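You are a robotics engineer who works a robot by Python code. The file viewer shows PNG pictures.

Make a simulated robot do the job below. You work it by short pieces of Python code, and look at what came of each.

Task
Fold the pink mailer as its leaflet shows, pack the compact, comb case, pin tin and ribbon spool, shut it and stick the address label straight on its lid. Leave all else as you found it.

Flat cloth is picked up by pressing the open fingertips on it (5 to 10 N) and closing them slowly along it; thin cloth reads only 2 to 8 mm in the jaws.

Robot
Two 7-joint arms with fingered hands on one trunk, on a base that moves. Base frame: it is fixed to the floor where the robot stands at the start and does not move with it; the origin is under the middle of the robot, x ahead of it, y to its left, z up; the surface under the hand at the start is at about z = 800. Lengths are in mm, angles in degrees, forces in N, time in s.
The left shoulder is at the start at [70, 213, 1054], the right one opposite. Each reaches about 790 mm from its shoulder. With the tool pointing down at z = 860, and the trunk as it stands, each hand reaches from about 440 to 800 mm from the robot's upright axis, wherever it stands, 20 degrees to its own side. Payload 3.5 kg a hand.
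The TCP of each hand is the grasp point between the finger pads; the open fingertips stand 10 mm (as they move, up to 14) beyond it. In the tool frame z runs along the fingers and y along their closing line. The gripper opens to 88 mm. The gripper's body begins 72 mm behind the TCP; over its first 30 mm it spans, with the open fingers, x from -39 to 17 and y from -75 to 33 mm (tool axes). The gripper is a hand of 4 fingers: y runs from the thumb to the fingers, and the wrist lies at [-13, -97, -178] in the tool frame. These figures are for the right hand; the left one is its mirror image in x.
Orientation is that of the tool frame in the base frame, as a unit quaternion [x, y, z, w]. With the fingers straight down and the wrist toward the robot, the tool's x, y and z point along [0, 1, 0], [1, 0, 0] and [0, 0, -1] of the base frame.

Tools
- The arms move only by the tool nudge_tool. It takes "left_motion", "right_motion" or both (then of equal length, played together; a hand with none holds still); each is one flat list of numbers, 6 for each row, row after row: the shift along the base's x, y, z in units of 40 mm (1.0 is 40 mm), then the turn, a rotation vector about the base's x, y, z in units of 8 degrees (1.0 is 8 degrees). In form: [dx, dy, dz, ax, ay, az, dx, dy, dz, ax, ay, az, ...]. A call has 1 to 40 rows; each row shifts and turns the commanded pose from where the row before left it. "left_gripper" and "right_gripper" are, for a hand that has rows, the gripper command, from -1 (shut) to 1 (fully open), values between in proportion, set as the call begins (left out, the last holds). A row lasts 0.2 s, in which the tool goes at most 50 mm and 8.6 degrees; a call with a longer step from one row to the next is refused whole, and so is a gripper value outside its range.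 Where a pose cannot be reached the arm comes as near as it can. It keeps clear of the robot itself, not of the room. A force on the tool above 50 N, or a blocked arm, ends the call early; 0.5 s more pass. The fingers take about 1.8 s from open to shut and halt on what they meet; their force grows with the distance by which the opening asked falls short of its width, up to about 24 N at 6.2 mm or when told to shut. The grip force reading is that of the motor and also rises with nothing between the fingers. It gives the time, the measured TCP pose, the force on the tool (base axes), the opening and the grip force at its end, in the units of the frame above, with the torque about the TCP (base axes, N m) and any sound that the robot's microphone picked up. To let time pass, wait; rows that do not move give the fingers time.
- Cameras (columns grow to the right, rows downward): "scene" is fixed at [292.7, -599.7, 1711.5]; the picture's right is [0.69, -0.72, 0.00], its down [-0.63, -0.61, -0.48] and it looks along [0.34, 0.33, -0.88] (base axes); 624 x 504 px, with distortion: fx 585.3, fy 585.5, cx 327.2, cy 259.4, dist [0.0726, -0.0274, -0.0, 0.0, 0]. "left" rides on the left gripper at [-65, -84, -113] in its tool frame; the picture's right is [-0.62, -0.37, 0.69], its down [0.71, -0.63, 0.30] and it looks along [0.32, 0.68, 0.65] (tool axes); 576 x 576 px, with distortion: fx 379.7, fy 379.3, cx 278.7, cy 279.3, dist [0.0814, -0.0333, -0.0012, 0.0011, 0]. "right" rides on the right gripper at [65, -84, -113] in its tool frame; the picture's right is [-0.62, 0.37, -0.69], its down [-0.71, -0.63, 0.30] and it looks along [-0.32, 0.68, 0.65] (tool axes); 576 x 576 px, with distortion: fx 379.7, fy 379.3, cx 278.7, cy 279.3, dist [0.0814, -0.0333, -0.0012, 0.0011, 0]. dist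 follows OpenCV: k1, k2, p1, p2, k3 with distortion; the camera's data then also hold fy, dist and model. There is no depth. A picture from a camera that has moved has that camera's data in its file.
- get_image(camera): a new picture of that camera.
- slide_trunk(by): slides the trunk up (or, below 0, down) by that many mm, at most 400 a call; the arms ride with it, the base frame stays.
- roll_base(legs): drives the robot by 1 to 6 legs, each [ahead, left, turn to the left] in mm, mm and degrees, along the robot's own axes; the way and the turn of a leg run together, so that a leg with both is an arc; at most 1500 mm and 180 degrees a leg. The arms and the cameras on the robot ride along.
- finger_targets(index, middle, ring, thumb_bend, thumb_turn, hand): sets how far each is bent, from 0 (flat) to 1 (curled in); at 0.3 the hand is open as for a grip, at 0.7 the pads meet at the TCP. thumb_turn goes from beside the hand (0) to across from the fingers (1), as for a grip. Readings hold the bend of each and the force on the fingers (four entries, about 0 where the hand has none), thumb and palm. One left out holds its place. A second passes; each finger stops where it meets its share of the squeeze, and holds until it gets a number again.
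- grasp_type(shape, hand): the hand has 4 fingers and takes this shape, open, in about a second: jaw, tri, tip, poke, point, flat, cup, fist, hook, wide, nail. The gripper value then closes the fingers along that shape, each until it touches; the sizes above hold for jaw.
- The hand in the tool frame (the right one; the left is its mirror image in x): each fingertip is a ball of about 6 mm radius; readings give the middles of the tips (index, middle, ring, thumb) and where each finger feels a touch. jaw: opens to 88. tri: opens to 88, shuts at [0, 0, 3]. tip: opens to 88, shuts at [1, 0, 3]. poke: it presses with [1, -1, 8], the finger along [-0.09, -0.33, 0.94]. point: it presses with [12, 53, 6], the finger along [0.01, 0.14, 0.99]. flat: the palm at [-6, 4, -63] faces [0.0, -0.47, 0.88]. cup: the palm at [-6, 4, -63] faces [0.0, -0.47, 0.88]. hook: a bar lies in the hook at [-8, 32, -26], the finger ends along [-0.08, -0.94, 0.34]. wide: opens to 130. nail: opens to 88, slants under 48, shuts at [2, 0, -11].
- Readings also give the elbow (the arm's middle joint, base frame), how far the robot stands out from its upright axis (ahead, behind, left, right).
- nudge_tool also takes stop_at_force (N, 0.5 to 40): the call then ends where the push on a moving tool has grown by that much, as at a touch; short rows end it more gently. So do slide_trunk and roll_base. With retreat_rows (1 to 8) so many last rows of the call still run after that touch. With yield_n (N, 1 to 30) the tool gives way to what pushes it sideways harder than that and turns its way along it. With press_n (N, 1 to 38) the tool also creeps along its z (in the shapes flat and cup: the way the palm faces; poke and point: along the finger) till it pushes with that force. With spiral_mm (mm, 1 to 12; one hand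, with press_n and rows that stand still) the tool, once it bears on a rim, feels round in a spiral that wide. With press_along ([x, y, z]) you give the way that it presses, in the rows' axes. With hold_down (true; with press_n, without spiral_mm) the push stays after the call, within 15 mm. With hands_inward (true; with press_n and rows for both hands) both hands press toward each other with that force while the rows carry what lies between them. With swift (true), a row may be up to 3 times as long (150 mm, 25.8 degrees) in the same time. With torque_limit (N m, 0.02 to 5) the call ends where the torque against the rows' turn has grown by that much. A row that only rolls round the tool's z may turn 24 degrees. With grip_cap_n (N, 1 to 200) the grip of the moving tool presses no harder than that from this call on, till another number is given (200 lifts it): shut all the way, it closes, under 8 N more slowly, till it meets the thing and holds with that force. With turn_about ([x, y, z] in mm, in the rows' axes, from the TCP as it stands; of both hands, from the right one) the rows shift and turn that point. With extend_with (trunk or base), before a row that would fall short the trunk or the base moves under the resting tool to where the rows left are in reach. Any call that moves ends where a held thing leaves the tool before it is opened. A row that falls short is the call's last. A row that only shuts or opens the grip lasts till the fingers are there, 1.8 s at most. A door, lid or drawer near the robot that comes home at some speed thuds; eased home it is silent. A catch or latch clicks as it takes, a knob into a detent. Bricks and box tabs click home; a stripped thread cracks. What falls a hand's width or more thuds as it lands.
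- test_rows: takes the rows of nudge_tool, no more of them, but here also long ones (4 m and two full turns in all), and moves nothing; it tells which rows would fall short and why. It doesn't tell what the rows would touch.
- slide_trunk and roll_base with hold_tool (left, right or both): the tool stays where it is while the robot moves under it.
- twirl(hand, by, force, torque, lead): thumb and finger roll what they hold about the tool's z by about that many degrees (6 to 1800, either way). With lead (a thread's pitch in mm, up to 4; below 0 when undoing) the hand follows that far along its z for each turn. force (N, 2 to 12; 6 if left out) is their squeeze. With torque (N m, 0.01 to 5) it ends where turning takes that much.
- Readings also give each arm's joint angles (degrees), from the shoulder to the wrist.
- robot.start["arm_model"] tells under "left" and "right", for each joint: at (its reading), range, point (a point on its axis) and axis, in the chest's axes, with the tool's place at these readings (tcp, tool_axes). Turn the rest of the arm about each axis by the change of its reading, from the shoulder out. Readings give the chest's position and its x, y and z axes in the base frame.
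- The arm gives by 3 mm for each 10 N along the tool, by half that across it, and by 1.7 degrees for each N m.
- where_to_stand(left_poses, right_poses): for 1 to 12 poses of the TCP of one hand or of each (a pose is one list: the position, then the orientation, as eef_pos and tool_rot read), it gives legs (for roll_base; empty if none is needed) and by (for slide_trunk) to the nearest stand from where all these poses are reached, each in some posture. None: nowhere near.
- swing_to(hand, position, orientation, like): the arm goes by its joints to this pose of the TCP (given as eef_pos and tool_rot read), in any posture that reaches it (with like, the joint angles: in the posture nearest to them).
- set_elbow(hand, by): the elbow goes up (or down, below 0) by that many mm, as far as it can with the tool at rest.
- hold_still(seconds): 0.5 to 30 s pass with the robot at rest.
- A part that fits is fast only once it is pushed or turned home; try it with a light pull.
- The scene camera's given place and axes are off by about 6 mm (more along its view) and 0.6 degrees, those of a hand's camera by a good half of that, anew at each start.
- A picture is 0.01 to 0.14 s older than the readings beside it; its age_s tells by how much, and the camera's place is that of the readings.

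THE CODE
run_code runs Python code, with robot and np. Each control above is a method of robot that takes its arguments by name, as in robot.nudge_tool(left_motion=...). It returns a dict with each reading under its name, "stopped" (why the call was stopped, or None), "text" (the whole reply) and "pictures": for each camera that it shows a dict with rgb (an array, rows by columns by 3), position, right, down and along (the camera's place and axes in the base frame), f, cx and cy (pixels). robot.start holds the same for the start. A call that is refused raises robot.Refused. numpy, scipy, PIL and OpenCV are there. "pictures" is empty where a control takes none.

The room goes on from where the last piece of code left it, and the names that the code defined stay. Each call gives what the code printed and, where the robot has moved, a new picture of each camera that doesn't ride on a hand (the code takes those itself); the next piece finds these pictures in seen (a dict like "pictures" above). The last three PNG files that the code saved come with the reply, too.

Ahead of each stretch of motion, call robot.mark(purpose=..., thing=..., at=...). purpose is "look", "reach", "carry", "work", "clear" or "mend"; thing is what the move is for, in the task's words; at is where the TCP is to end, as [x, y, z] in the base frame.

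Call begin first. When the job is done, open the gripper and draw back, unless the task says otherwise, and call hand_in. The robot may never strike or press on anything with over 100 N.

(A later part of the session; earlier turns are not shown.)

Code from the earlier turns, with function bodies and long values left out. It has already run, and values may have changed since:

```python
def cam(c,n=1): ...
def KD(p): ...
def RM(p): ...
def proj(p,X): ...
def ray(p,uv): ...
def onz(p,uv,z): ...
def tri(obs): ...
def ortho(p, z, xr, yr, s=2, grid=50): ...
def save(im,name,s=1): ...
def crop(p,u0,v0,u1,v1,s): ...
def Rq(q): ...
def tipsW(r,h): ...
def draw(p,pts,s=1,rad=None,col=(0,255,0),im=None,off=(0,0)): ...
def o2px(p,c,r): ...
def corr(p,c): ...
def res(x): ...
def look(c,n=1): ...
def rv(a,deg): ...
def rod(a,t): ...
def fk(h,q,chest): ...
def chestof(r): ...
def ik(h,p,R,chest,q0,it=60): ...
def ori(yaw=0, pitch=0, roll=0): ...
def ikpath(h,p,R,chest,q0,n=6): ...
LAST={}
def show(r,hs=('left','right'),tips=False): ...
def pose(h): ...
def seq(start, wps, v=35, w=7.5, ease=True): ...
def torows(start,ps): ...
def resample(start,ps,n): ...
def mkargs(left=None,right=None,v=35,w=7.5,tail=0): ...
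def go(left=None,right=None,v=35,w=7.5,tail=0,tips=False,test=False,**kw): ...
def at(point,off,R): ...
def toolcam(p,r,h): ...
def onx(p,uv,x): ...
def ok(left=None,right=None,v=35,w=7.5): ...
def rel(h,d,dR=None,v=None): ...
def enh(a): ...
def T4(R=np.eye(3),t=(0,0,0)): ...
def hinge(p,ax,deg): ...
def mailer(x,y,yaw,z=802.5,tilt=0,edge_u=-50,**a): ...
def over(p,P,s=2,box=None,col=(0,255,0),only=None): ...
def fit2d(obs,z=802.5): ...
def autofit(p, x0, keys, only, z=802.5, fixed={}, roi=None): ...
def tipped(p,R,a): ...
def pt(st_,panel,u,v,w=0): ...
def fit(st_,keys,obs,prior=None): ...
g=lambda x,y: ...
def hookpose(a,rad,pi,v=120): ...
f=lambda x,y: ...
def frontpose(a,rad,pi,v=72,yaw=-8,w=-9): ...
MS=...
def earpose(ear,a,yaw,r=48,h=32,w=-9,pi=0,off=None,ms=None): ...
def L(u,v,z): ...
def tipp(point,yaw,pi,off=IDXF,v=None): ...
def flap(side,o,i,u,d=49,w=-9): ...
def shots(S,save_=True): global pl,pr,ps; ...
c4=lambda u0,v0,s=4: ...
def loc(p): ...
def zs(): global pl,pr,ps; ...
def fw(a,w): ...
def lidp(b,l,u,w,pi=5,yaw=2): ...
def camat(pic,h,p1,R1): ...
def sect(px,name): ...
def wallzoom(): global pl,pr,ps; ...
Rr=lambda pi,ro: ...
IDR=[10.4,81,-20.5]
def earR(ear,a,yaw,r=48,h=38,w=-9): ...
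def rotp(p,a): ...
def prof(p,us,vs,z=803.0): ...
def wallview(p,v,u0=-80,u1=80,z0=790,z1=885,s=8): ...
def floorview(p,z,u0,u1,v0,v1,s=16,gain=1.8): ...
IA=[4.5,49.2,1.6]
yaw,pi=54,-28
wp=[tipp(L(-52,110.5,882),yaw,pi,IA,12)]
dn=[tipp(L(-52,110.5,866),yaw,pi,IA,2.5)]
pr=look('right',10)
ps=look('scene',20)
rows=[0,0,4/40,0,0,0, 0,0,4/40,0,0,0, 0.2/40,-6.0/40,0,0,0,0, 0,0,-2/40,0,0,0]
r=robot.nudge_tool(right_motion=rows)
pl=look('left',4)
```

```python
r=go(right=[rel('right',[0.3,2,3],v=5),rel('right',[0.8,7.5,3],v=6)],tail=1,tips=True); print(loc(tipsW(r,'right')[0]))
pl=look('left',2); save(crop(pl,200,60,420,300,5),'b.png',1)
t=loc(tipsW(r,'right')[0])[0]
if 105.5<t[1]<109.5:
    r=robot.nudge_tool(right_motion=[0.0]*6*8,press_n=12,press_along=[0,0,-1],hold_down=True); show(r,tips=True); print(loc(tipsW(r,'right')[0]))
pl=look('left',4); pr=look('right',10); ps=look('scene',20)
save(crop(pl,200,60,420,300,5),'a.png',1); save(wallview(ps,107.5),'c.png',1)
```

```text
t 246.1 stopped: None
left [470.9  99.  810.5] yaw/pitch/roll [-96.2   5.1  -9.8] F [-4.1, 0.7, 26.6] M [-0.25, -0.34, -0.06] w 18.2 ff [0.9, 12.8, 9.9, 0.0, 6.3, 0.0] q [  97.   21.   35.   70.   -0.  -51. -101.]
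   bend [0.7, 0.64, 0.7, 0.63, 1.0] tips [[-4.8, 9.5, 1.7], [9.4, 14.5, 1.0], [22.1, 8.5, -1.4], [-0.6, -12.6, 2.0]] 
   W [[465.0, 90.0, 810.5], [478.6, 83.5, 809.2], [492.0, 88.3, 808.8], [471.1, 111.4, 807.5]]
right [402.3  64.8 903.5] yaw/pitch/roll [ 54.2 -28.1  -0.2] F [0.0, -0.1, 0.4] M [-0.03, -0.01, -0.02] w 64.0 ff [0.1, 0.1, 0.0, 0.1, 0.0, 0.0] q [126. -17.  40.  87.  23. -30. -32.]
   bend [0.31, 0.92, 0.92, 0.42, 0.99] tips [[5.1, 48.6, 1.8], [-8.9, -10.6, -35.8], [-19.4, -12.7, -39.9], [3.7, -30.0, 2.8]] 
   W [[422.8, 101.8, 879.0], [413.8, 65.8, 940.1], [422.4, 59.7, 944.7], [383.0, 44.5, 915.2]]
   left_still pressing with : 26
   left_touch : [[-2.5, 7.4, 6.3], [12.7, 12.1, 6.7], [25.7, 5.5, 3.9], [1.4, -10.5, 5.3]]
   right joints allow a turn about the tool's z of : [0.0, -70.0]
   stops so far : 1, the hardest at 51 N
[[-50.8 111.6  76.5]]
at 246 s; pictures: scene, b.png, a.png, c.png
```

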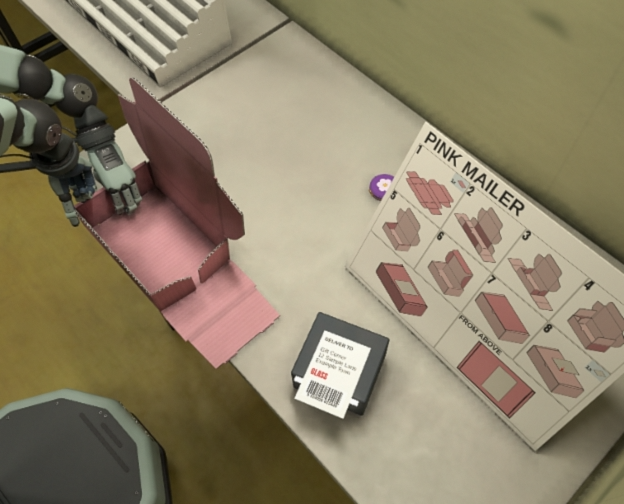

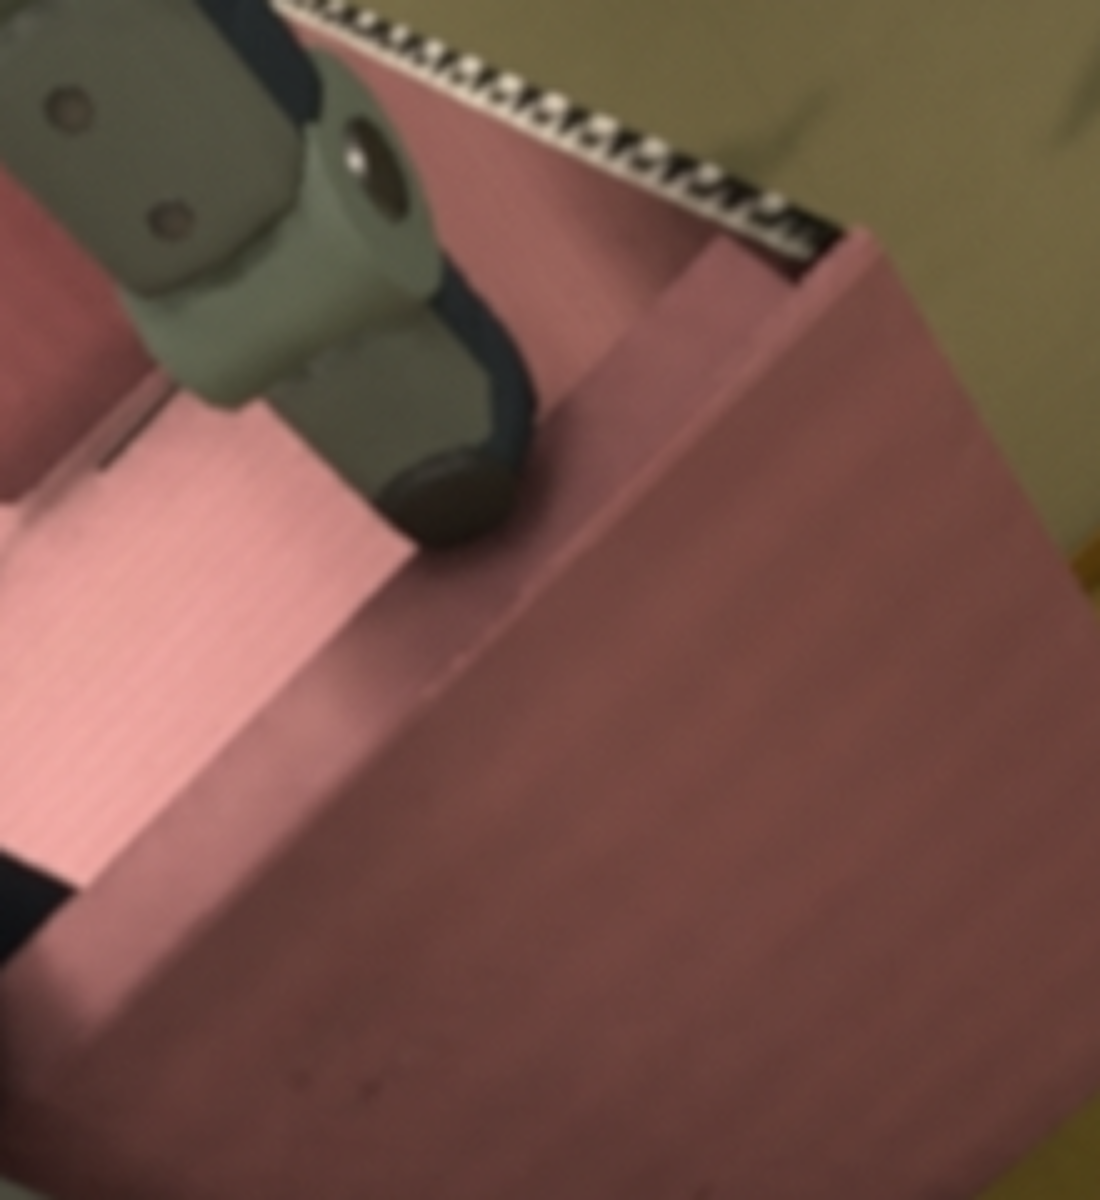

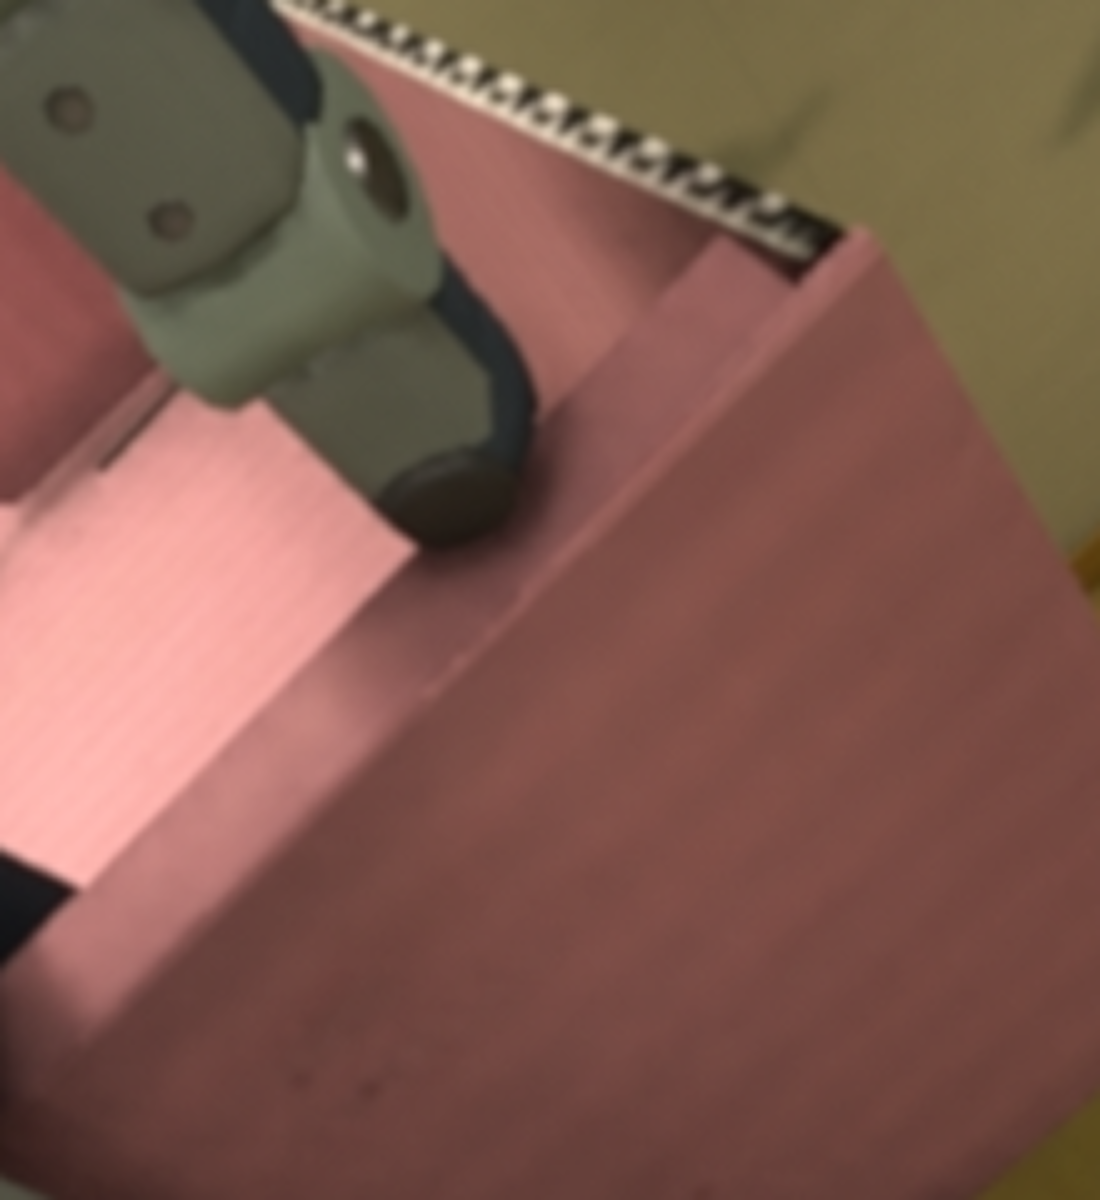

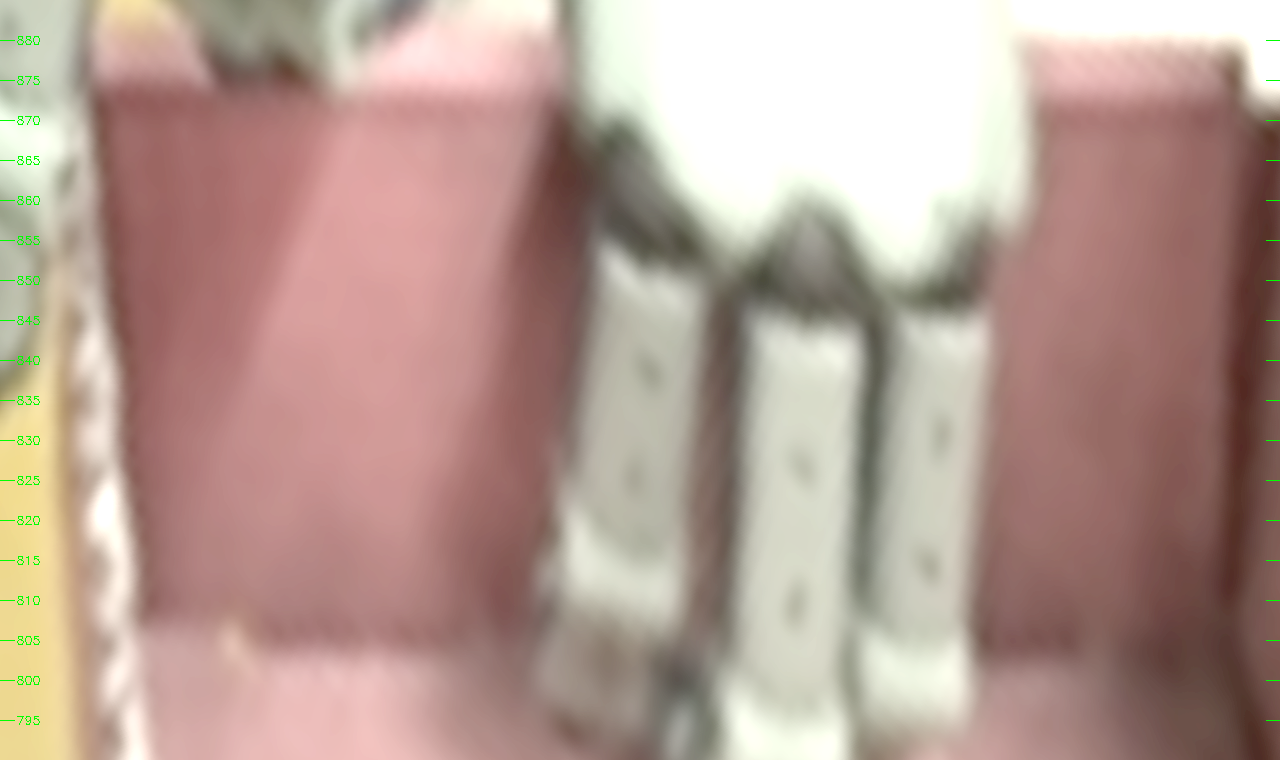

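```python
r=go(right=[rel('right',[0,-5.5,0],v=6)],tail=1,tips=True); t=loc(tipsW(r,'right')[0])[0]; print(t)
pl=look('left',2); save(crop(pl,200,60,420,300,5),'b.png',1)
if 104.5<t[1]<109:
    r=robot.nudge_tool(right_motion=[0.0]*6*8,press_n=12,press_along=[0,0,-1],hold_down=True); show(r,tips=True); print(loc(tipsW(r,'right')[0]))
pl=look('left',4); pr=look('right',10); ps=look('scene',20)
save(crop(pl,200,60,420,300,5),'a.png',1); save(wallview(ps,107.5),'c.png',1)
```

```text
t 246.7 stopped: None
left [470.9  99.  810.5] yaw/pitch/roll [-96.2   5.1  -9.8] F [-2.8, 1.0, 26.7] M [-0.24, -0.32, -0.03] w 18.2 ff [1.0, 12.7, 9.9, 0.0, 6.1, 0.0] q [  97.   21.   35.   70.   -0.  -51. -101.]
   bend [0.7, 0.64, 0.7, 0.63, 1.0] tips [[-4.8, 9.5, 1.7], [9.4, 14.5, 1.0], [22.1, 8.5, -1.4], [-0.6, -12.6, 2.0]] 
   W [[465.0, 90.0, 810.5], [478.6, 83.5, 809.2], [492.0, 88.3, 808.8], [471.1, 111.4, 807.5]]
right [403.5  59.7 904.5] yaw/pitch/roll [ 54.2 -28.   -0.3] F [0.4, 0.7, 1.1] M [0.08, -0.02, 0.0] w 64.1 ff [1.2, 0.0, 0.0, 0.1, 0.1, 0.0] q [127. -16.  40.  88.  23. -29. -33.]
   bend [0.31, 0.92, 0.92, 0.42, 0.99] tips [[5.1, 48.6, 1.8], [-8.9, -10.6, -35.8], [-19.4, -12.7, -39.9], [3.7, -30.0, 2.8]] 
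   W [[424.1, 96.7, 880.1], [414.9, 60.6, 941.1], [423.5, 54.6, 945.8], [384.2, 39.4, 916.1]]
   left_still pressing with : 26
   left_touch : [[-3.3, 7.1, 5.3], [12.0, 11.9, 7.1], [25.7, 6.1, 4.0], [1.7, -10.3, 5.3]]
   right_touch : [[8.3, 54.8, 6.6], None, None, None]
   right joints allow a turn about the tool's z of : [10.0, -70.0]
   stops so far : 1, the hardest at 51 N
[-49.3 106.6  77.6]
t 248.8 stopped: None
left [470.8  98.9 810.5] yaw/pitch/roll [-96.2   5.1  -9.7] F [-1.9, 0.5, 26.0] M [-0.25, -0.38, -0.06] w 18.2 ff [0.5, 12.5, 9.1, 0.0, 6.4, 0.1] q [  97.   21.   36.   69.   -0.  -51. -101.]
   bend [0.7, 0.64, 0.7, 0.63, 1.0] tips [[-4.8, 9.5, 1.7], [9.4, 14.5, 1.0], [22.1, 8.5, -1.4], [-0.6, -12.6, 2.0]] 
   W [[464.9, 89.9, 810.5], [478.5, 83.4, 809.2], [491.9, 88.2, 808.9], [471.0, 111.3, 807.5]]
right [403.6  61.7 902.2] yaw/pitch/roll [ 54.3 -26.9  -0. ] F [-3.8, -1.7, 13.8] M [0.51, -0.26, 0.09] w 66.3 ff [13.6, 0.1, 0.0, 0.0, 0.1, 0.1] q [126. -16.  40.  88.  22. -28. -33.]
   bend [0.28, 0.92, 0.92, 0.42, 0.99] tips [[4.8, 52.4, 1.1], [-8.9, -10.6, -35.8], [-19.4, -12.7, -39.9], [3.7, -30.0, 2.8]] 
   W [[426.7, 102.0, 877.5], [414.8, 62.0, 938.9], [423.3, 55.9, 943.5], [384.3, 41.1, 913.3]]
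   left_mean force : [-2.2, 1.19, 25.77]
   left_still pressing with : 26
   left_touch : [[-0.7, 9.6, 8.9], [11.8, 11.9, 7.4], [24.4, 6.5, 4.4], [2.1, -10.0, 5.0]]
   right_mean force : [-1.36, -0.64, 10.32]
   right_still pressing with : 12
   right_touch : [[2.2, 56.9, 4.0], None, None, None]
   right joints allow a turn about the tool's z of : [10.0, -70.0]
   heard : click, click
   stops so far : 1, the hardest at 51 N
[[-47. 112.  75.]]
at 249 s; pictures: scene, b.png, a.png, c.png
```

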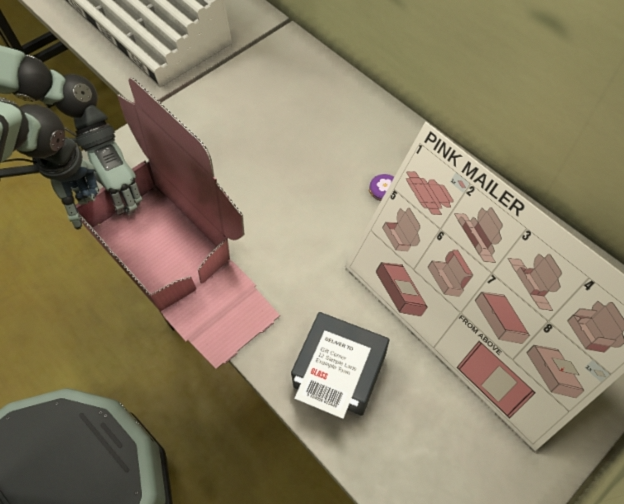

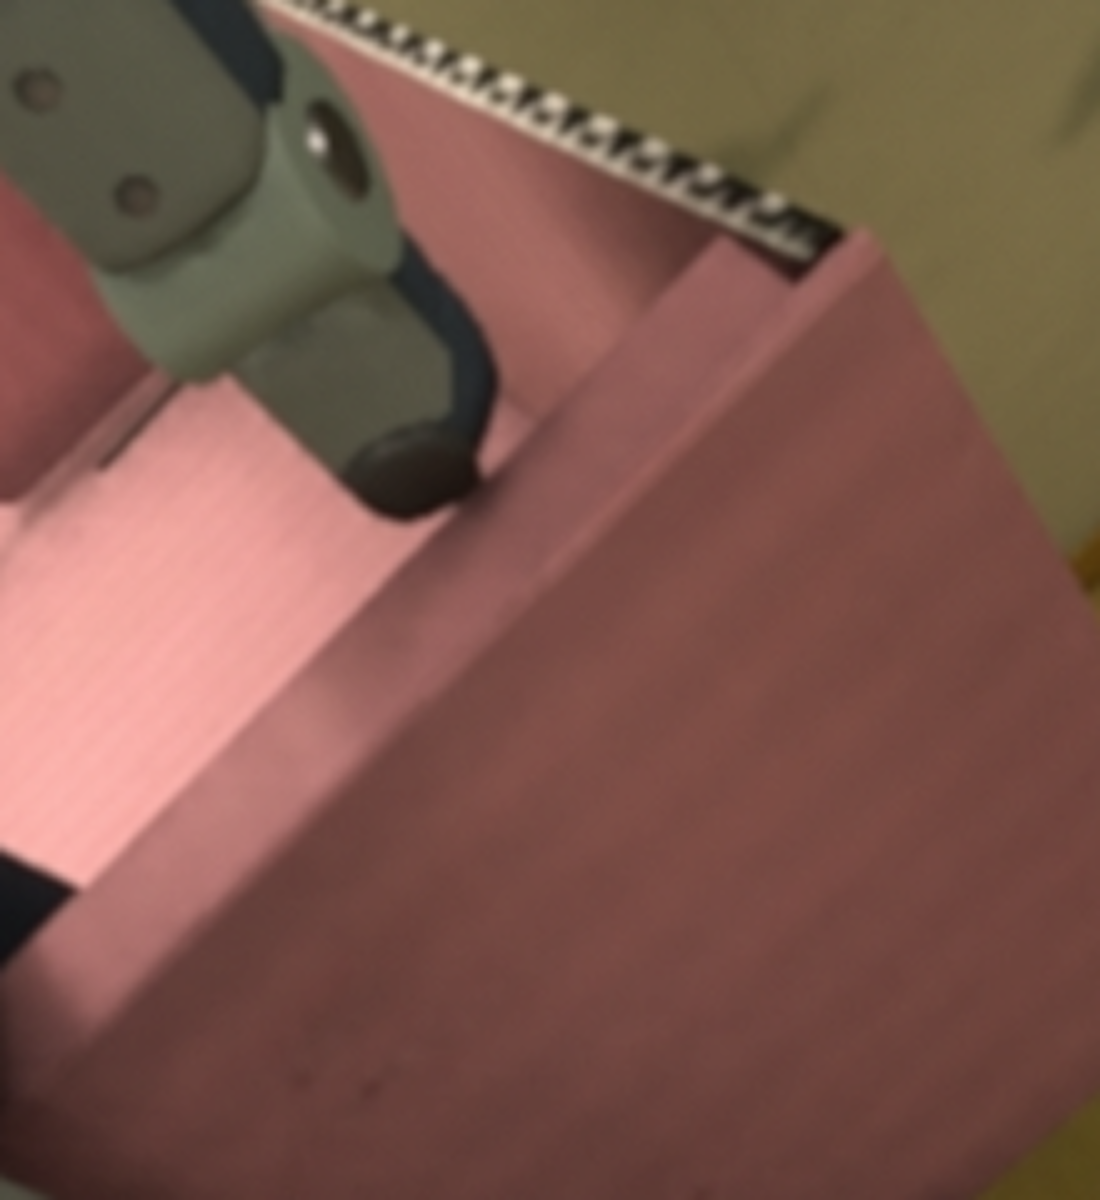

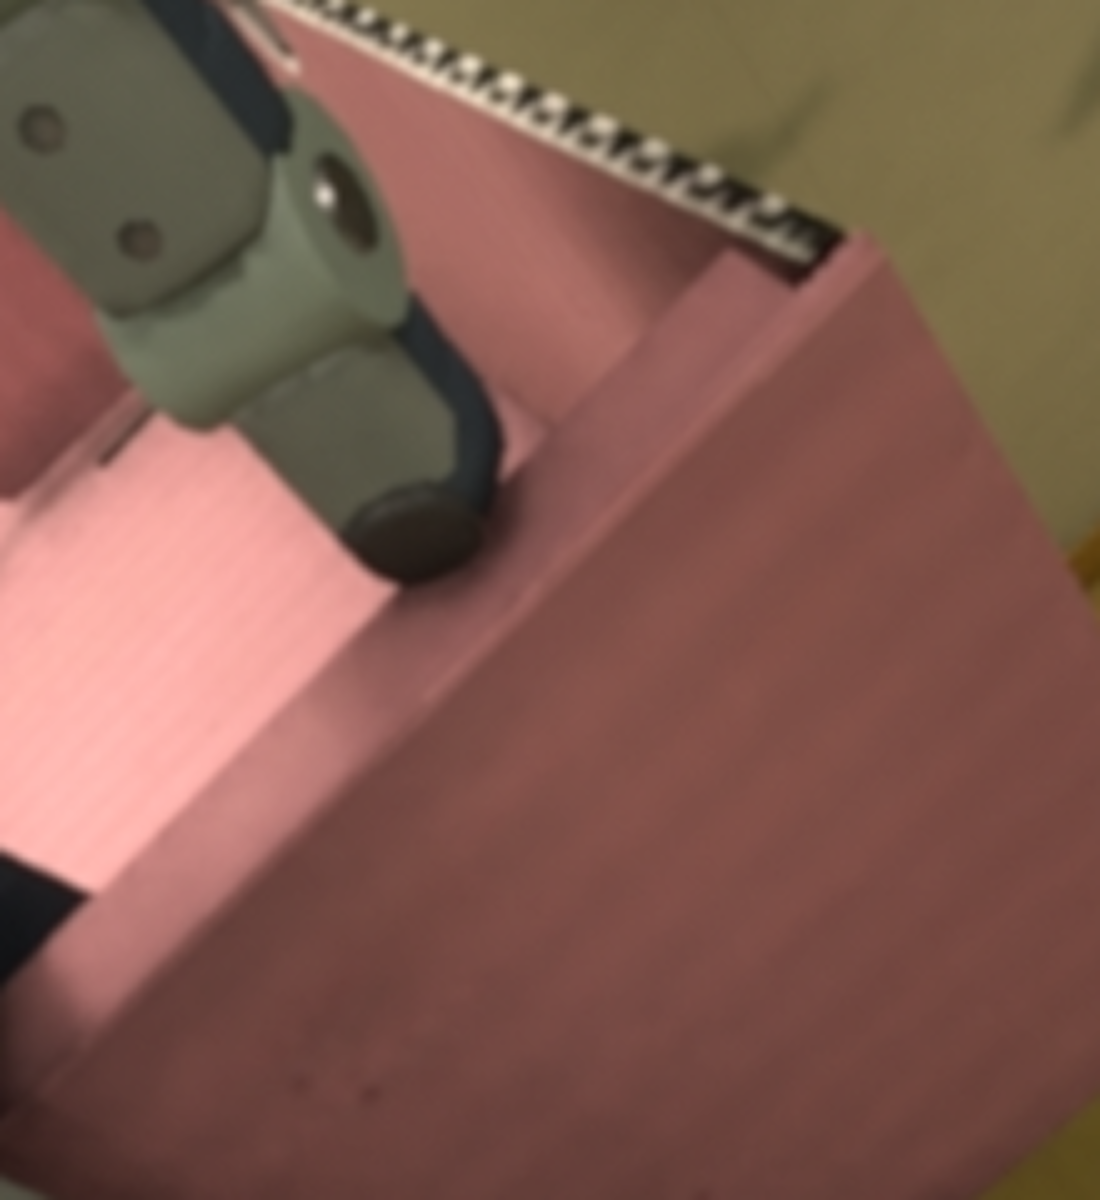

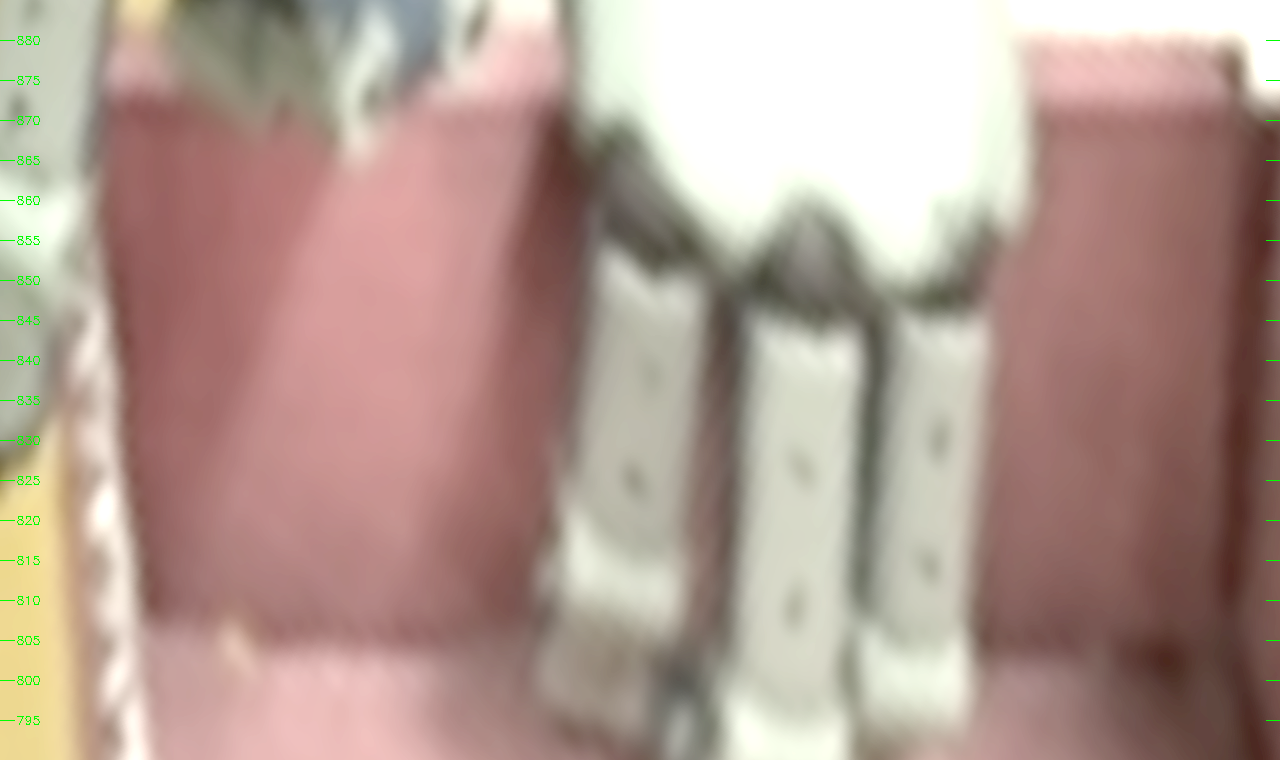

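```python
MS.update(feR=84,beR=87)
shots(MS)
save(over(ps,mailer(**MS)[0],8,(120,130,290,300)),'b.png',1)
save(over(ps,mailer(**MS)[0],8,(130,240,290,375)),'c.png',1)
```

```text
at 249 s; pictures: a.png, b.png, c.png
```

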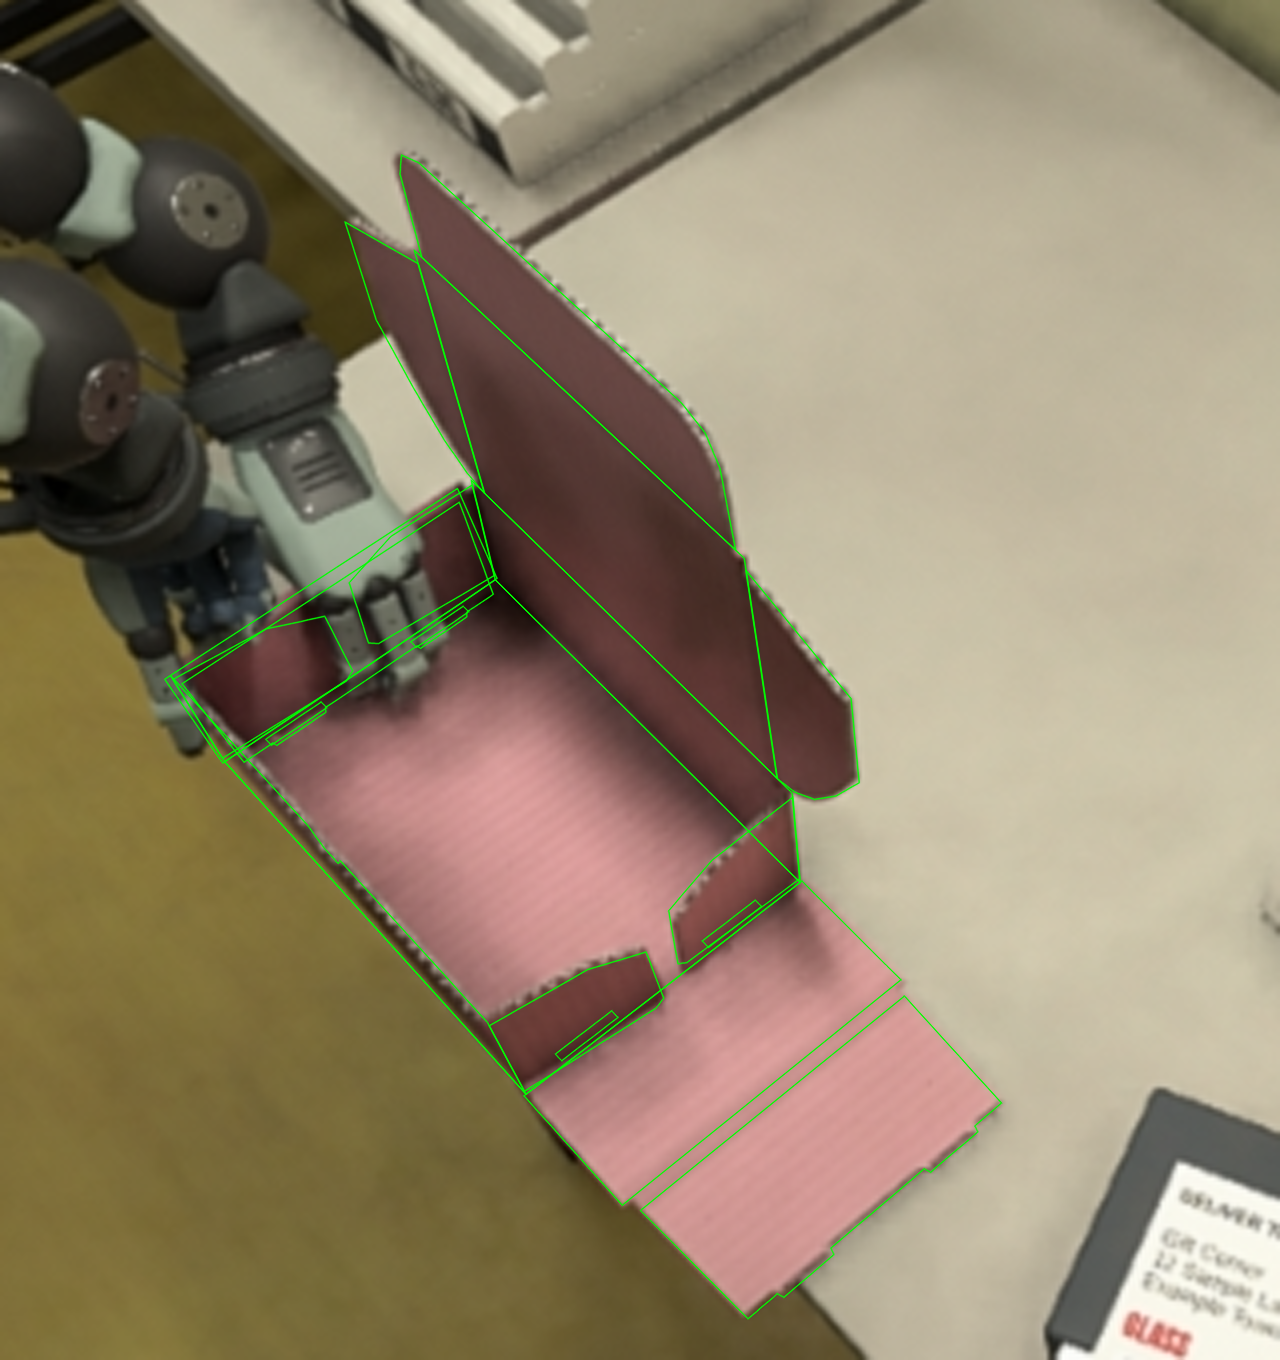

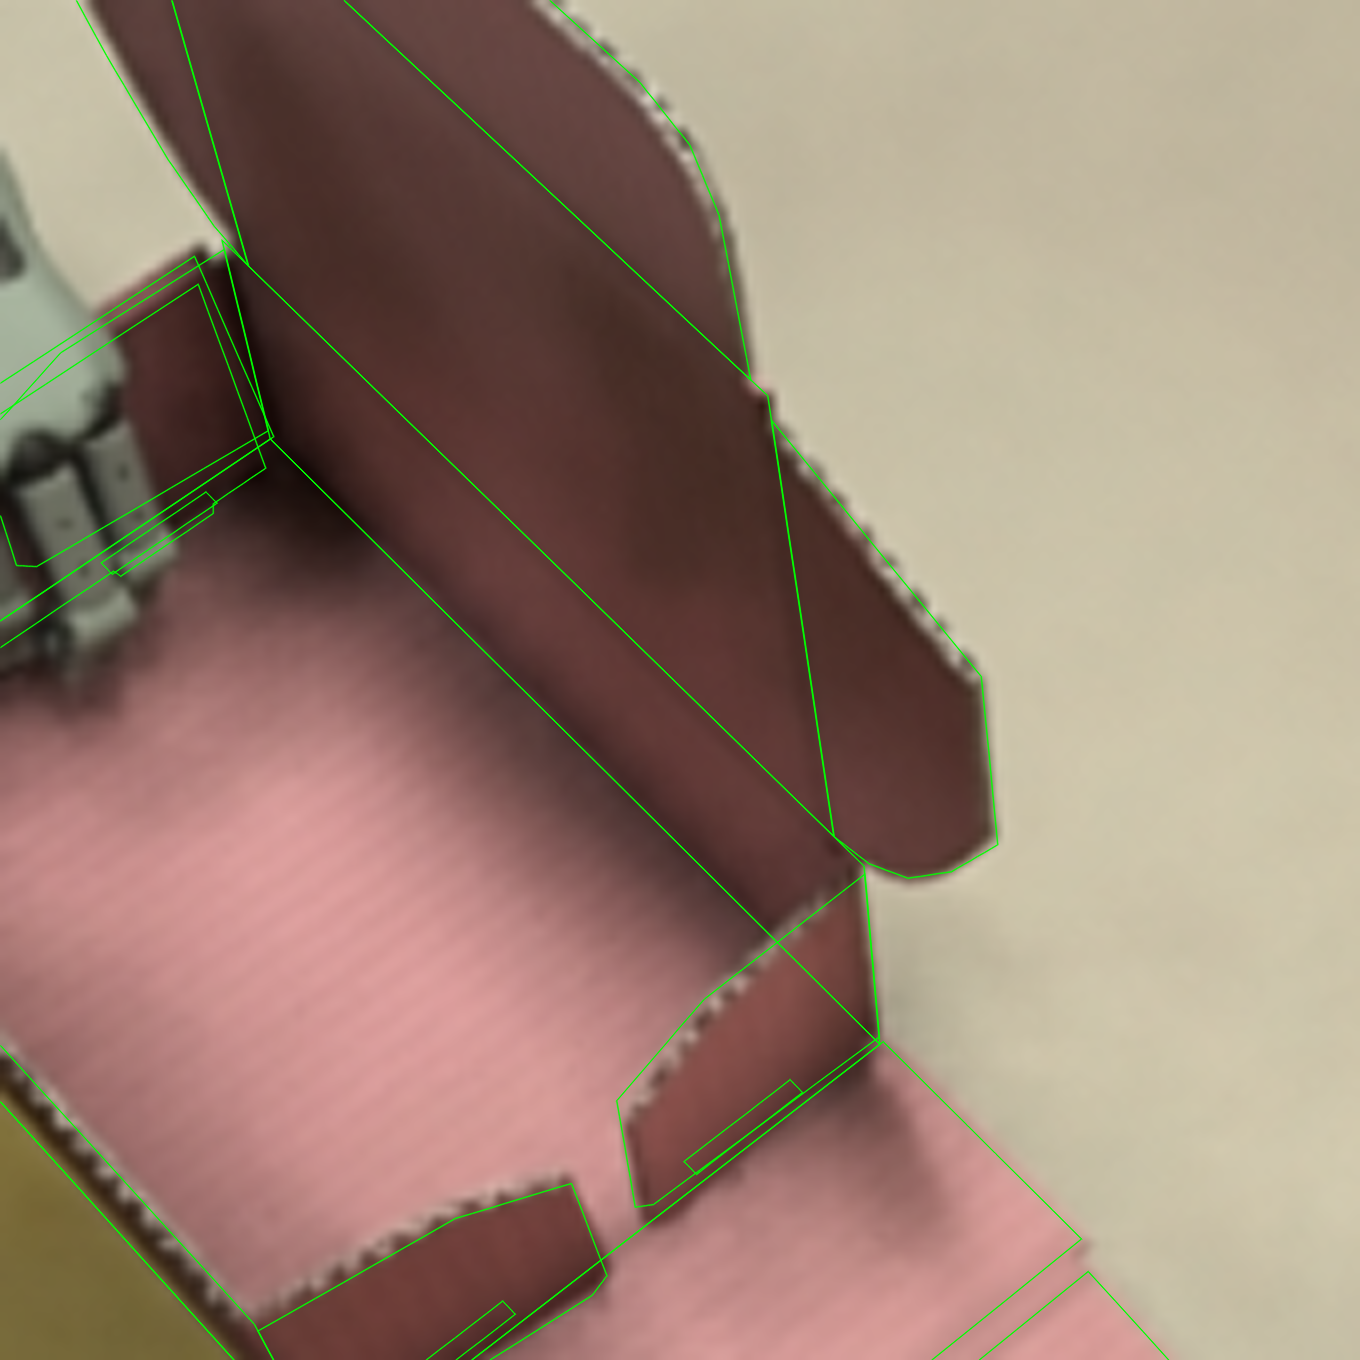

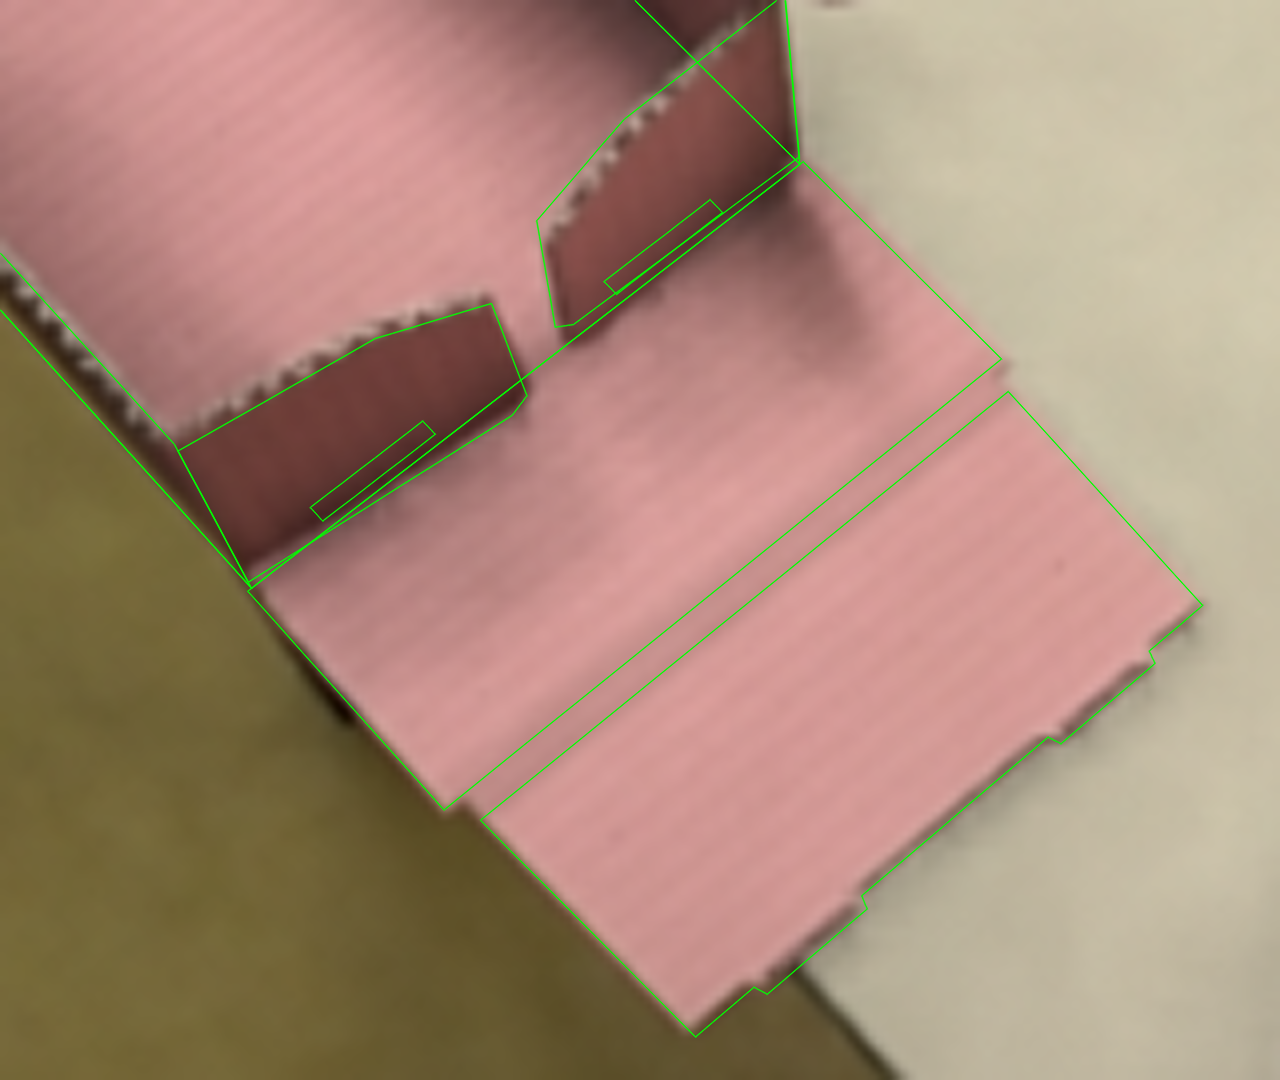

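```python
MS.update(b=84.3,lid=0.6,x=470.0,f=89.5)
robot.mark(purpose='reach',thing='pink mailer: right side flap',at=[370,-318,734])
r=go(right=[rel('right',[0,-4,22],v=22),rel('right',[-4,-70,30],dR=rv([0,0,1],8)@rv(ori(54,0)@np.array([1,0,0.]),0),v=36)])
r=robot.finger_targets(index=0.0,hand='right'); show(r,('right',),tips=True)
appR=[tipp([412,-60,908],70,-12,IDR),tipp([405,-160,895],68,0,IDR),tipp([394,-245,850],62,12,IDR),tipp([384,-284,815],57,20,IDR),tipp([383,-282,786],56,22,IDR),tipp([402,-254,782],56,22,IDR,18)]
oi=[(0,0,56,22,-58),(9,2,56,22,-58),(20,5,59,21,-54),(32,8,63,19,-47),(45,10,68,16,-40),(57,12,74,13,-32),(68,14,79,10,-25),(78,16,83,7,-18),(86,21,86,4,-12),(89,31,88,2,-6),(89,44,88,0,-2),(89,57,88,0,0)]
liftR=[tipp(flap('R',o,i,u,d=52 if o<60 else 50),y_,p_,IDR,22 if k else 12) for k,(o,i,y_,p_,u) in enumerate(oi)]
for w_ in appR+liftR: print(w_[0].round(1),(w_[0]+w_[1]@np.array(IDR)).round(1),(w_[0]+w_[1]@np.array([-39,15,-56])).round(0),(w_[0]+w_[1]@np.array([-39,-75,-100])).round(0),(w_[0]+w_[1]@np.array([-13,-97,-178])).round(0),(w_[0]+w_[1]@np.array([3,-31,3])).round(0))
print(ok(right=appR+liftR))
print(onz(ps,[(295,402),(344,418)],876), onz(ps,[(291,378),(361,412)],871))
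```

```text
t 250.2 stopped: None
left [470.7  99.2 810.5] yaw/pitch/roll [-96.3   5.3  -9.8] F [-3.5, -0.3, 25.8] M [-0.26, -0.3, -0.04] w 18.1 ff [0.7, 13.9, 8.9, 0.0, 5.8, 0.0] q [  97.   22.   35.   70.   -0.  -51. -101.]
right [397.1 -10.1 928.9] yaw/pitch/roll [ 62.4 -28.   -0.2] F [0.4, 0.5, 0.0] M [-0.01, 0.05, -0.01] w 64.4 ff [0.0, 0.0, 0.0, 0.1, 0.0, 0.0] q [134.  -6.  36. 101.  18. -28. -44.]
   left_still pressing with : 26
   left_touch : [[-3.1, 7.1, 5.9], [12.0, 12.4, 7.0], [25.5, 5.8, 4.3], [2.3, -9.0, 5.2]]
   right joints allow a turn about the tool's z of : [30.0, -110.0]
   stops so far : 1, the hardest at 51 N
t 251.5 stopped: None
right [396.8  -9.9 928.7] yaw/pitch/roll [ 62.3 -28.   -0.2] F [-0.6, 1.1, -0.6] M [0.03, -0.03, 0.01] w 86.6 ff [0.0, 0.1, 0.1, 0.0, 0.1, 0.0] q [134.  -6.  36. 101.  18. -28. -44.]
   bend [0.1, 0.92, 0.92, 0.51, 0.98] tips [[9.3, 71.5, -9.3], [-8.9, -10.6, -35.8], [-19.4, -12.7, -39.9], [3.7, -30.0, 2.8]] 
   W [[420.1, 54.1, 903.4], [408.0, -7.4, 965.3], [417.3, -12.2, 970.0], [380.5, -32.8, 940.3]]
   left_mean force : [-3.85, 1.72, 26.91]
   left_still pressing with : 26
   left_touch : [[-1.8, 7.5, 7.5], [10.8, 13.2, 6.0], [25.7, 6.2, 4.5], [1.7, -9.5, 6.5]]
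   right_mean force : [0.17, 0.19, -0.01]
   stops so far : 1, the hardest at 51 N
[ 393.2 -142.   904.8] [412. -60. 908.] [ 439. -131.  956.] [ 412. -205. 1018.] [ 386. -201. 1099.] [ 380. -170.  908.]
[ 384.3 -239.   874.5] [ 405. -160.  895.] [ 426. -240.  930.] [ 392. -323.  974.] [ 360. -334. 1052.] [ 370. -267.  872.]
[ 368.  -316.1  813.1] [ 394. -245.  850.] [ 404. -332.  871.] [ 358. -418.  895.] [ 318. -439.  967.] [ 351. -341.  804.]
[ 355.1 -347.6  768. ] [ 384. -284.  815.] [ 385. -373.  826.] [ 331. -457.  836.] [ 283. -482.  902.] [ 337. -370.  755.]
[ 353.9 -343.7  736.6] [ 383. -282.  786.] [ 382. -371.  794.] [ 326. -454.  801.] [ 277. -481.  865.] [ 336. -365.  722.]
[ 372.9 -315.7  732.6] [ 402. -254.  782.] [ 401. -343.  790.] [ 345. -426.  797.] [ 296. -453.  861.] [ 355. -337.  718.]
[ 373.3 -312.   744.1] [ 402.4 -250.3  793.5] [ 402. -340.  802.] [ 346. -423.  809.] [ 296. -449.  873.] [ 355. -333.  730.]
[ 373.3 -311.8  766.1] [ 402.4 -250.1  815.4] [ 402. -339.  824.] [ 346. -422.  831.] [ 297. -449.  895.] [ 355. -333.  752.]
[ 380.4 -308.6  794.1] [ 406.6 -244.7  842.3] [ 411. -334.  852.] [ 359. -419.  861.] [ 312. -448.  926.] [ 363. -331.  780.]
[ 391.6 -299.7  823.4] [ 414.1 -232.7  869.2] [ 425. -321.  881.] [ 379. -410.  894.] [ 335. -439.  960.] [ 376. -324.  810.]
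[ 404.4 -284.7  851.3] [ 421.9 -213.8  893.4] [ 440. -300.  909.] [ 403. -392.  927.] [ 363. -421.  996.] [ 391. -310.  840.]
[ 420.3 -265.9  872.9] [ 430.8 -191.6  911.1] [ 458. -275.  931.] [ 431. -369.  953.] [ 396. -399. 1025.] [ 409. -293.  863.]
[ 434.4 -244.6  886.3] [ 438.7 -167.8  920.6] [ 474. -247.  944.] [ 455. -342.  972.] [ 423. -371. 1045.] [ 426. -274.  878.]
[ 447.5 -223.7  896.3] [ 446.6 -145.1  926.5] [ 487. -220.  954.] [ 476. -314.  986.] [ 446. -342. 1061.] [ 441. -253.  890.]
[ 458.4 -203.1  901.6] [ 453.5 -123.2  927.7] [ 498. -195.  959.] [ 492. -287.  996.] [ 464. -313. 1072.] [ 453. -234.  896.]
[ 467.7 -188.3  901.8] [ 460.1 -107.7  925.1] [ 507. -177.  958.] [ 504. -268.  999.] [ 477. -292. 1076.] [ 464. -219.  898.]
[ 472.2 -178.1  899.2] [464.6 -96.8 919.7] [ 512. -164.  955.] [ 509. -254.  999.] [ 482. -276. 1077.] [ 468. -209.  896.]
[ 474.5 -168.6  891.6] [467.  -87.3 912.1] [ 514. -155.  948.] [ 511. -245.  992.] [ 484. -266. 1070.] [ 470. -199.  889.]
True
[[ 429.51 -411.09  876.  ]
 [ 461.98 -477.56  876.  ]] [[ 451.13 -380.26  871.  ]
 [ 486.2  -488.58  871.  ]]
at 251 s; pictures: scene
```

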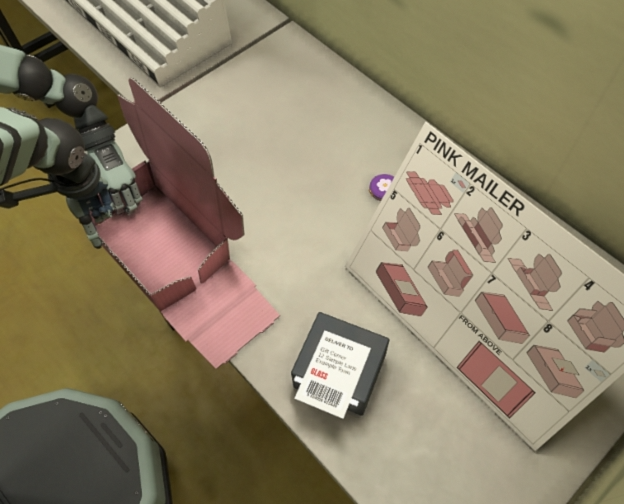

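```python
r=go(right=appR[:-1],v=40,tips=True)
if r['stopped'] is None and r['right_bend'][0]<0.03:
    r=go(right=appR[-1:],stop_at_force=5,tips=True)
shots(MS)
```

```text
t 255.2 stopped: None
left [470.8  98.6 810.4] yaw/pitch/roll [-96.1   4.8  -9.9] F [-4.2, 2.8, 27.5] M [-0.19, -0.32, -0.04] w 18.2 ff [0.6, 13.1, 7.9, 0.0, 8.9, 0.0] q [  97.   21.   35.   69.   -0.  -51. -100.]
   bend [0.7, 0.65, 0.7, 0.63, 1.0] tips [[-4.8, 7.6, 2.2], [9.9, 15.4, 0.3], [23.0, 7.9, -3.2], [-0.6, -12.6, 2.0]] 
   W [[465.0, 91.4, 809.7], [479.0, 82.3, 809.7], [493.2, 88.6, 810.2], [471.0, 111.0, 807.5]]
right [ 355.4 -342.4  733.4] yaw/pitch/roll [55.8 22.   0. ] F [-0.1, 0.0, 0.8] M [-0.01, 0.01, 0.04] w 97.5 ff [0.0, 0.0, 0.0, 0.1, 0.0, 0.0] q [  86.   67.   19.   85.  -40.  -31. -107.]
   bend [0.01, 0.92, 0.92, 0.6, 0.97] tips [[9.7, 79.6, -19.7], [-8.9, -10.6, -35.8], [-19.4, -12.7, -39.9], [3.3, -29.1, 2.6]] 
   W [[384.8, -282.0, 781.4], [349.7, -366.6, 762.6], [356.4, -375.4, 765.7], [338.0, -362.0, 720.1]]
   left_still pressing with : 26
   left_touch : [[-2.1, 8.3, 8.1], [12.3, 12.2, 6.1], [26.0, 6.3, 3.2], [2.1, -10.6, 5.5]]
   right joints allow a turn about the tool's z of : [110.0, -130.0]
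   stops so far : 1, the hardest at 51 N
t 256.9 stopped: None
left [470.9  98.6 810.4] yaw/pitch/roll [-96.1   4.8  -9.9] F [-4.6, 3.0, 27.3] M [-0.18, -0.32, -0.05] w 18.2 ff [0.7, 13.0, 7.9, 0.0, 8.9, 0.0] q [  97.   21.   35.   69.   -0.  -51. -100.]
   bend [0.7, 0.65, 0.7, 0.63, 1.0] tips [[-4.8, 7.6, 2.2], [9.9, 15.4, 0.3], [23.0, 7.9, -3.2], [-0.6, -12.6, 2.0]] 
   W [[465.1, 91.4, 809.7], [479.1, 82.3, 809.7], [493.3, 88.6, 810.2], [471.1, 111.0, 807.5]]
right [ 373.1 -318.3  733.4] yaw/pitch/roll [56.5 21.9  0.1] F [-0.4, 0.1, -0.6] M [0.0, 0.0, 0.0] w 97.5 ff [0.0, 0.0, 0.1, 0.0, 0.1, 0.0] q [  86.   64.   20.   87.  -39.  -27. -106.]
   bend [0.01, 0.92, 0.92, 0.6, 0.97] tips [[9.7, 79.6, -19.7], [-8.9, -10.6, -35.8], [-19.4, -12.7, -39.9], [3.3, -29.1, 2.6]] 
   W [[401.8, -257.5, 781.4], [367.8, -342.6, 762.7], [374.6, -351.3, 765.7], [356.0, -338.2, 720.1]]
   left_still pressing with : 26
   left_touch : [[-2.2, 7.9, 8.6], [12.1, 13.0, 6.1], [26.2, 6.0, 3.4], [2.8, -11.0, 5.8]]
   right joints allow a turn about the tool's z of : [100.0, -130.0]
   stops so far : 1, the hardest at 51 N
at 257 s; pictures: scene, a.png, b.png, c.png
```

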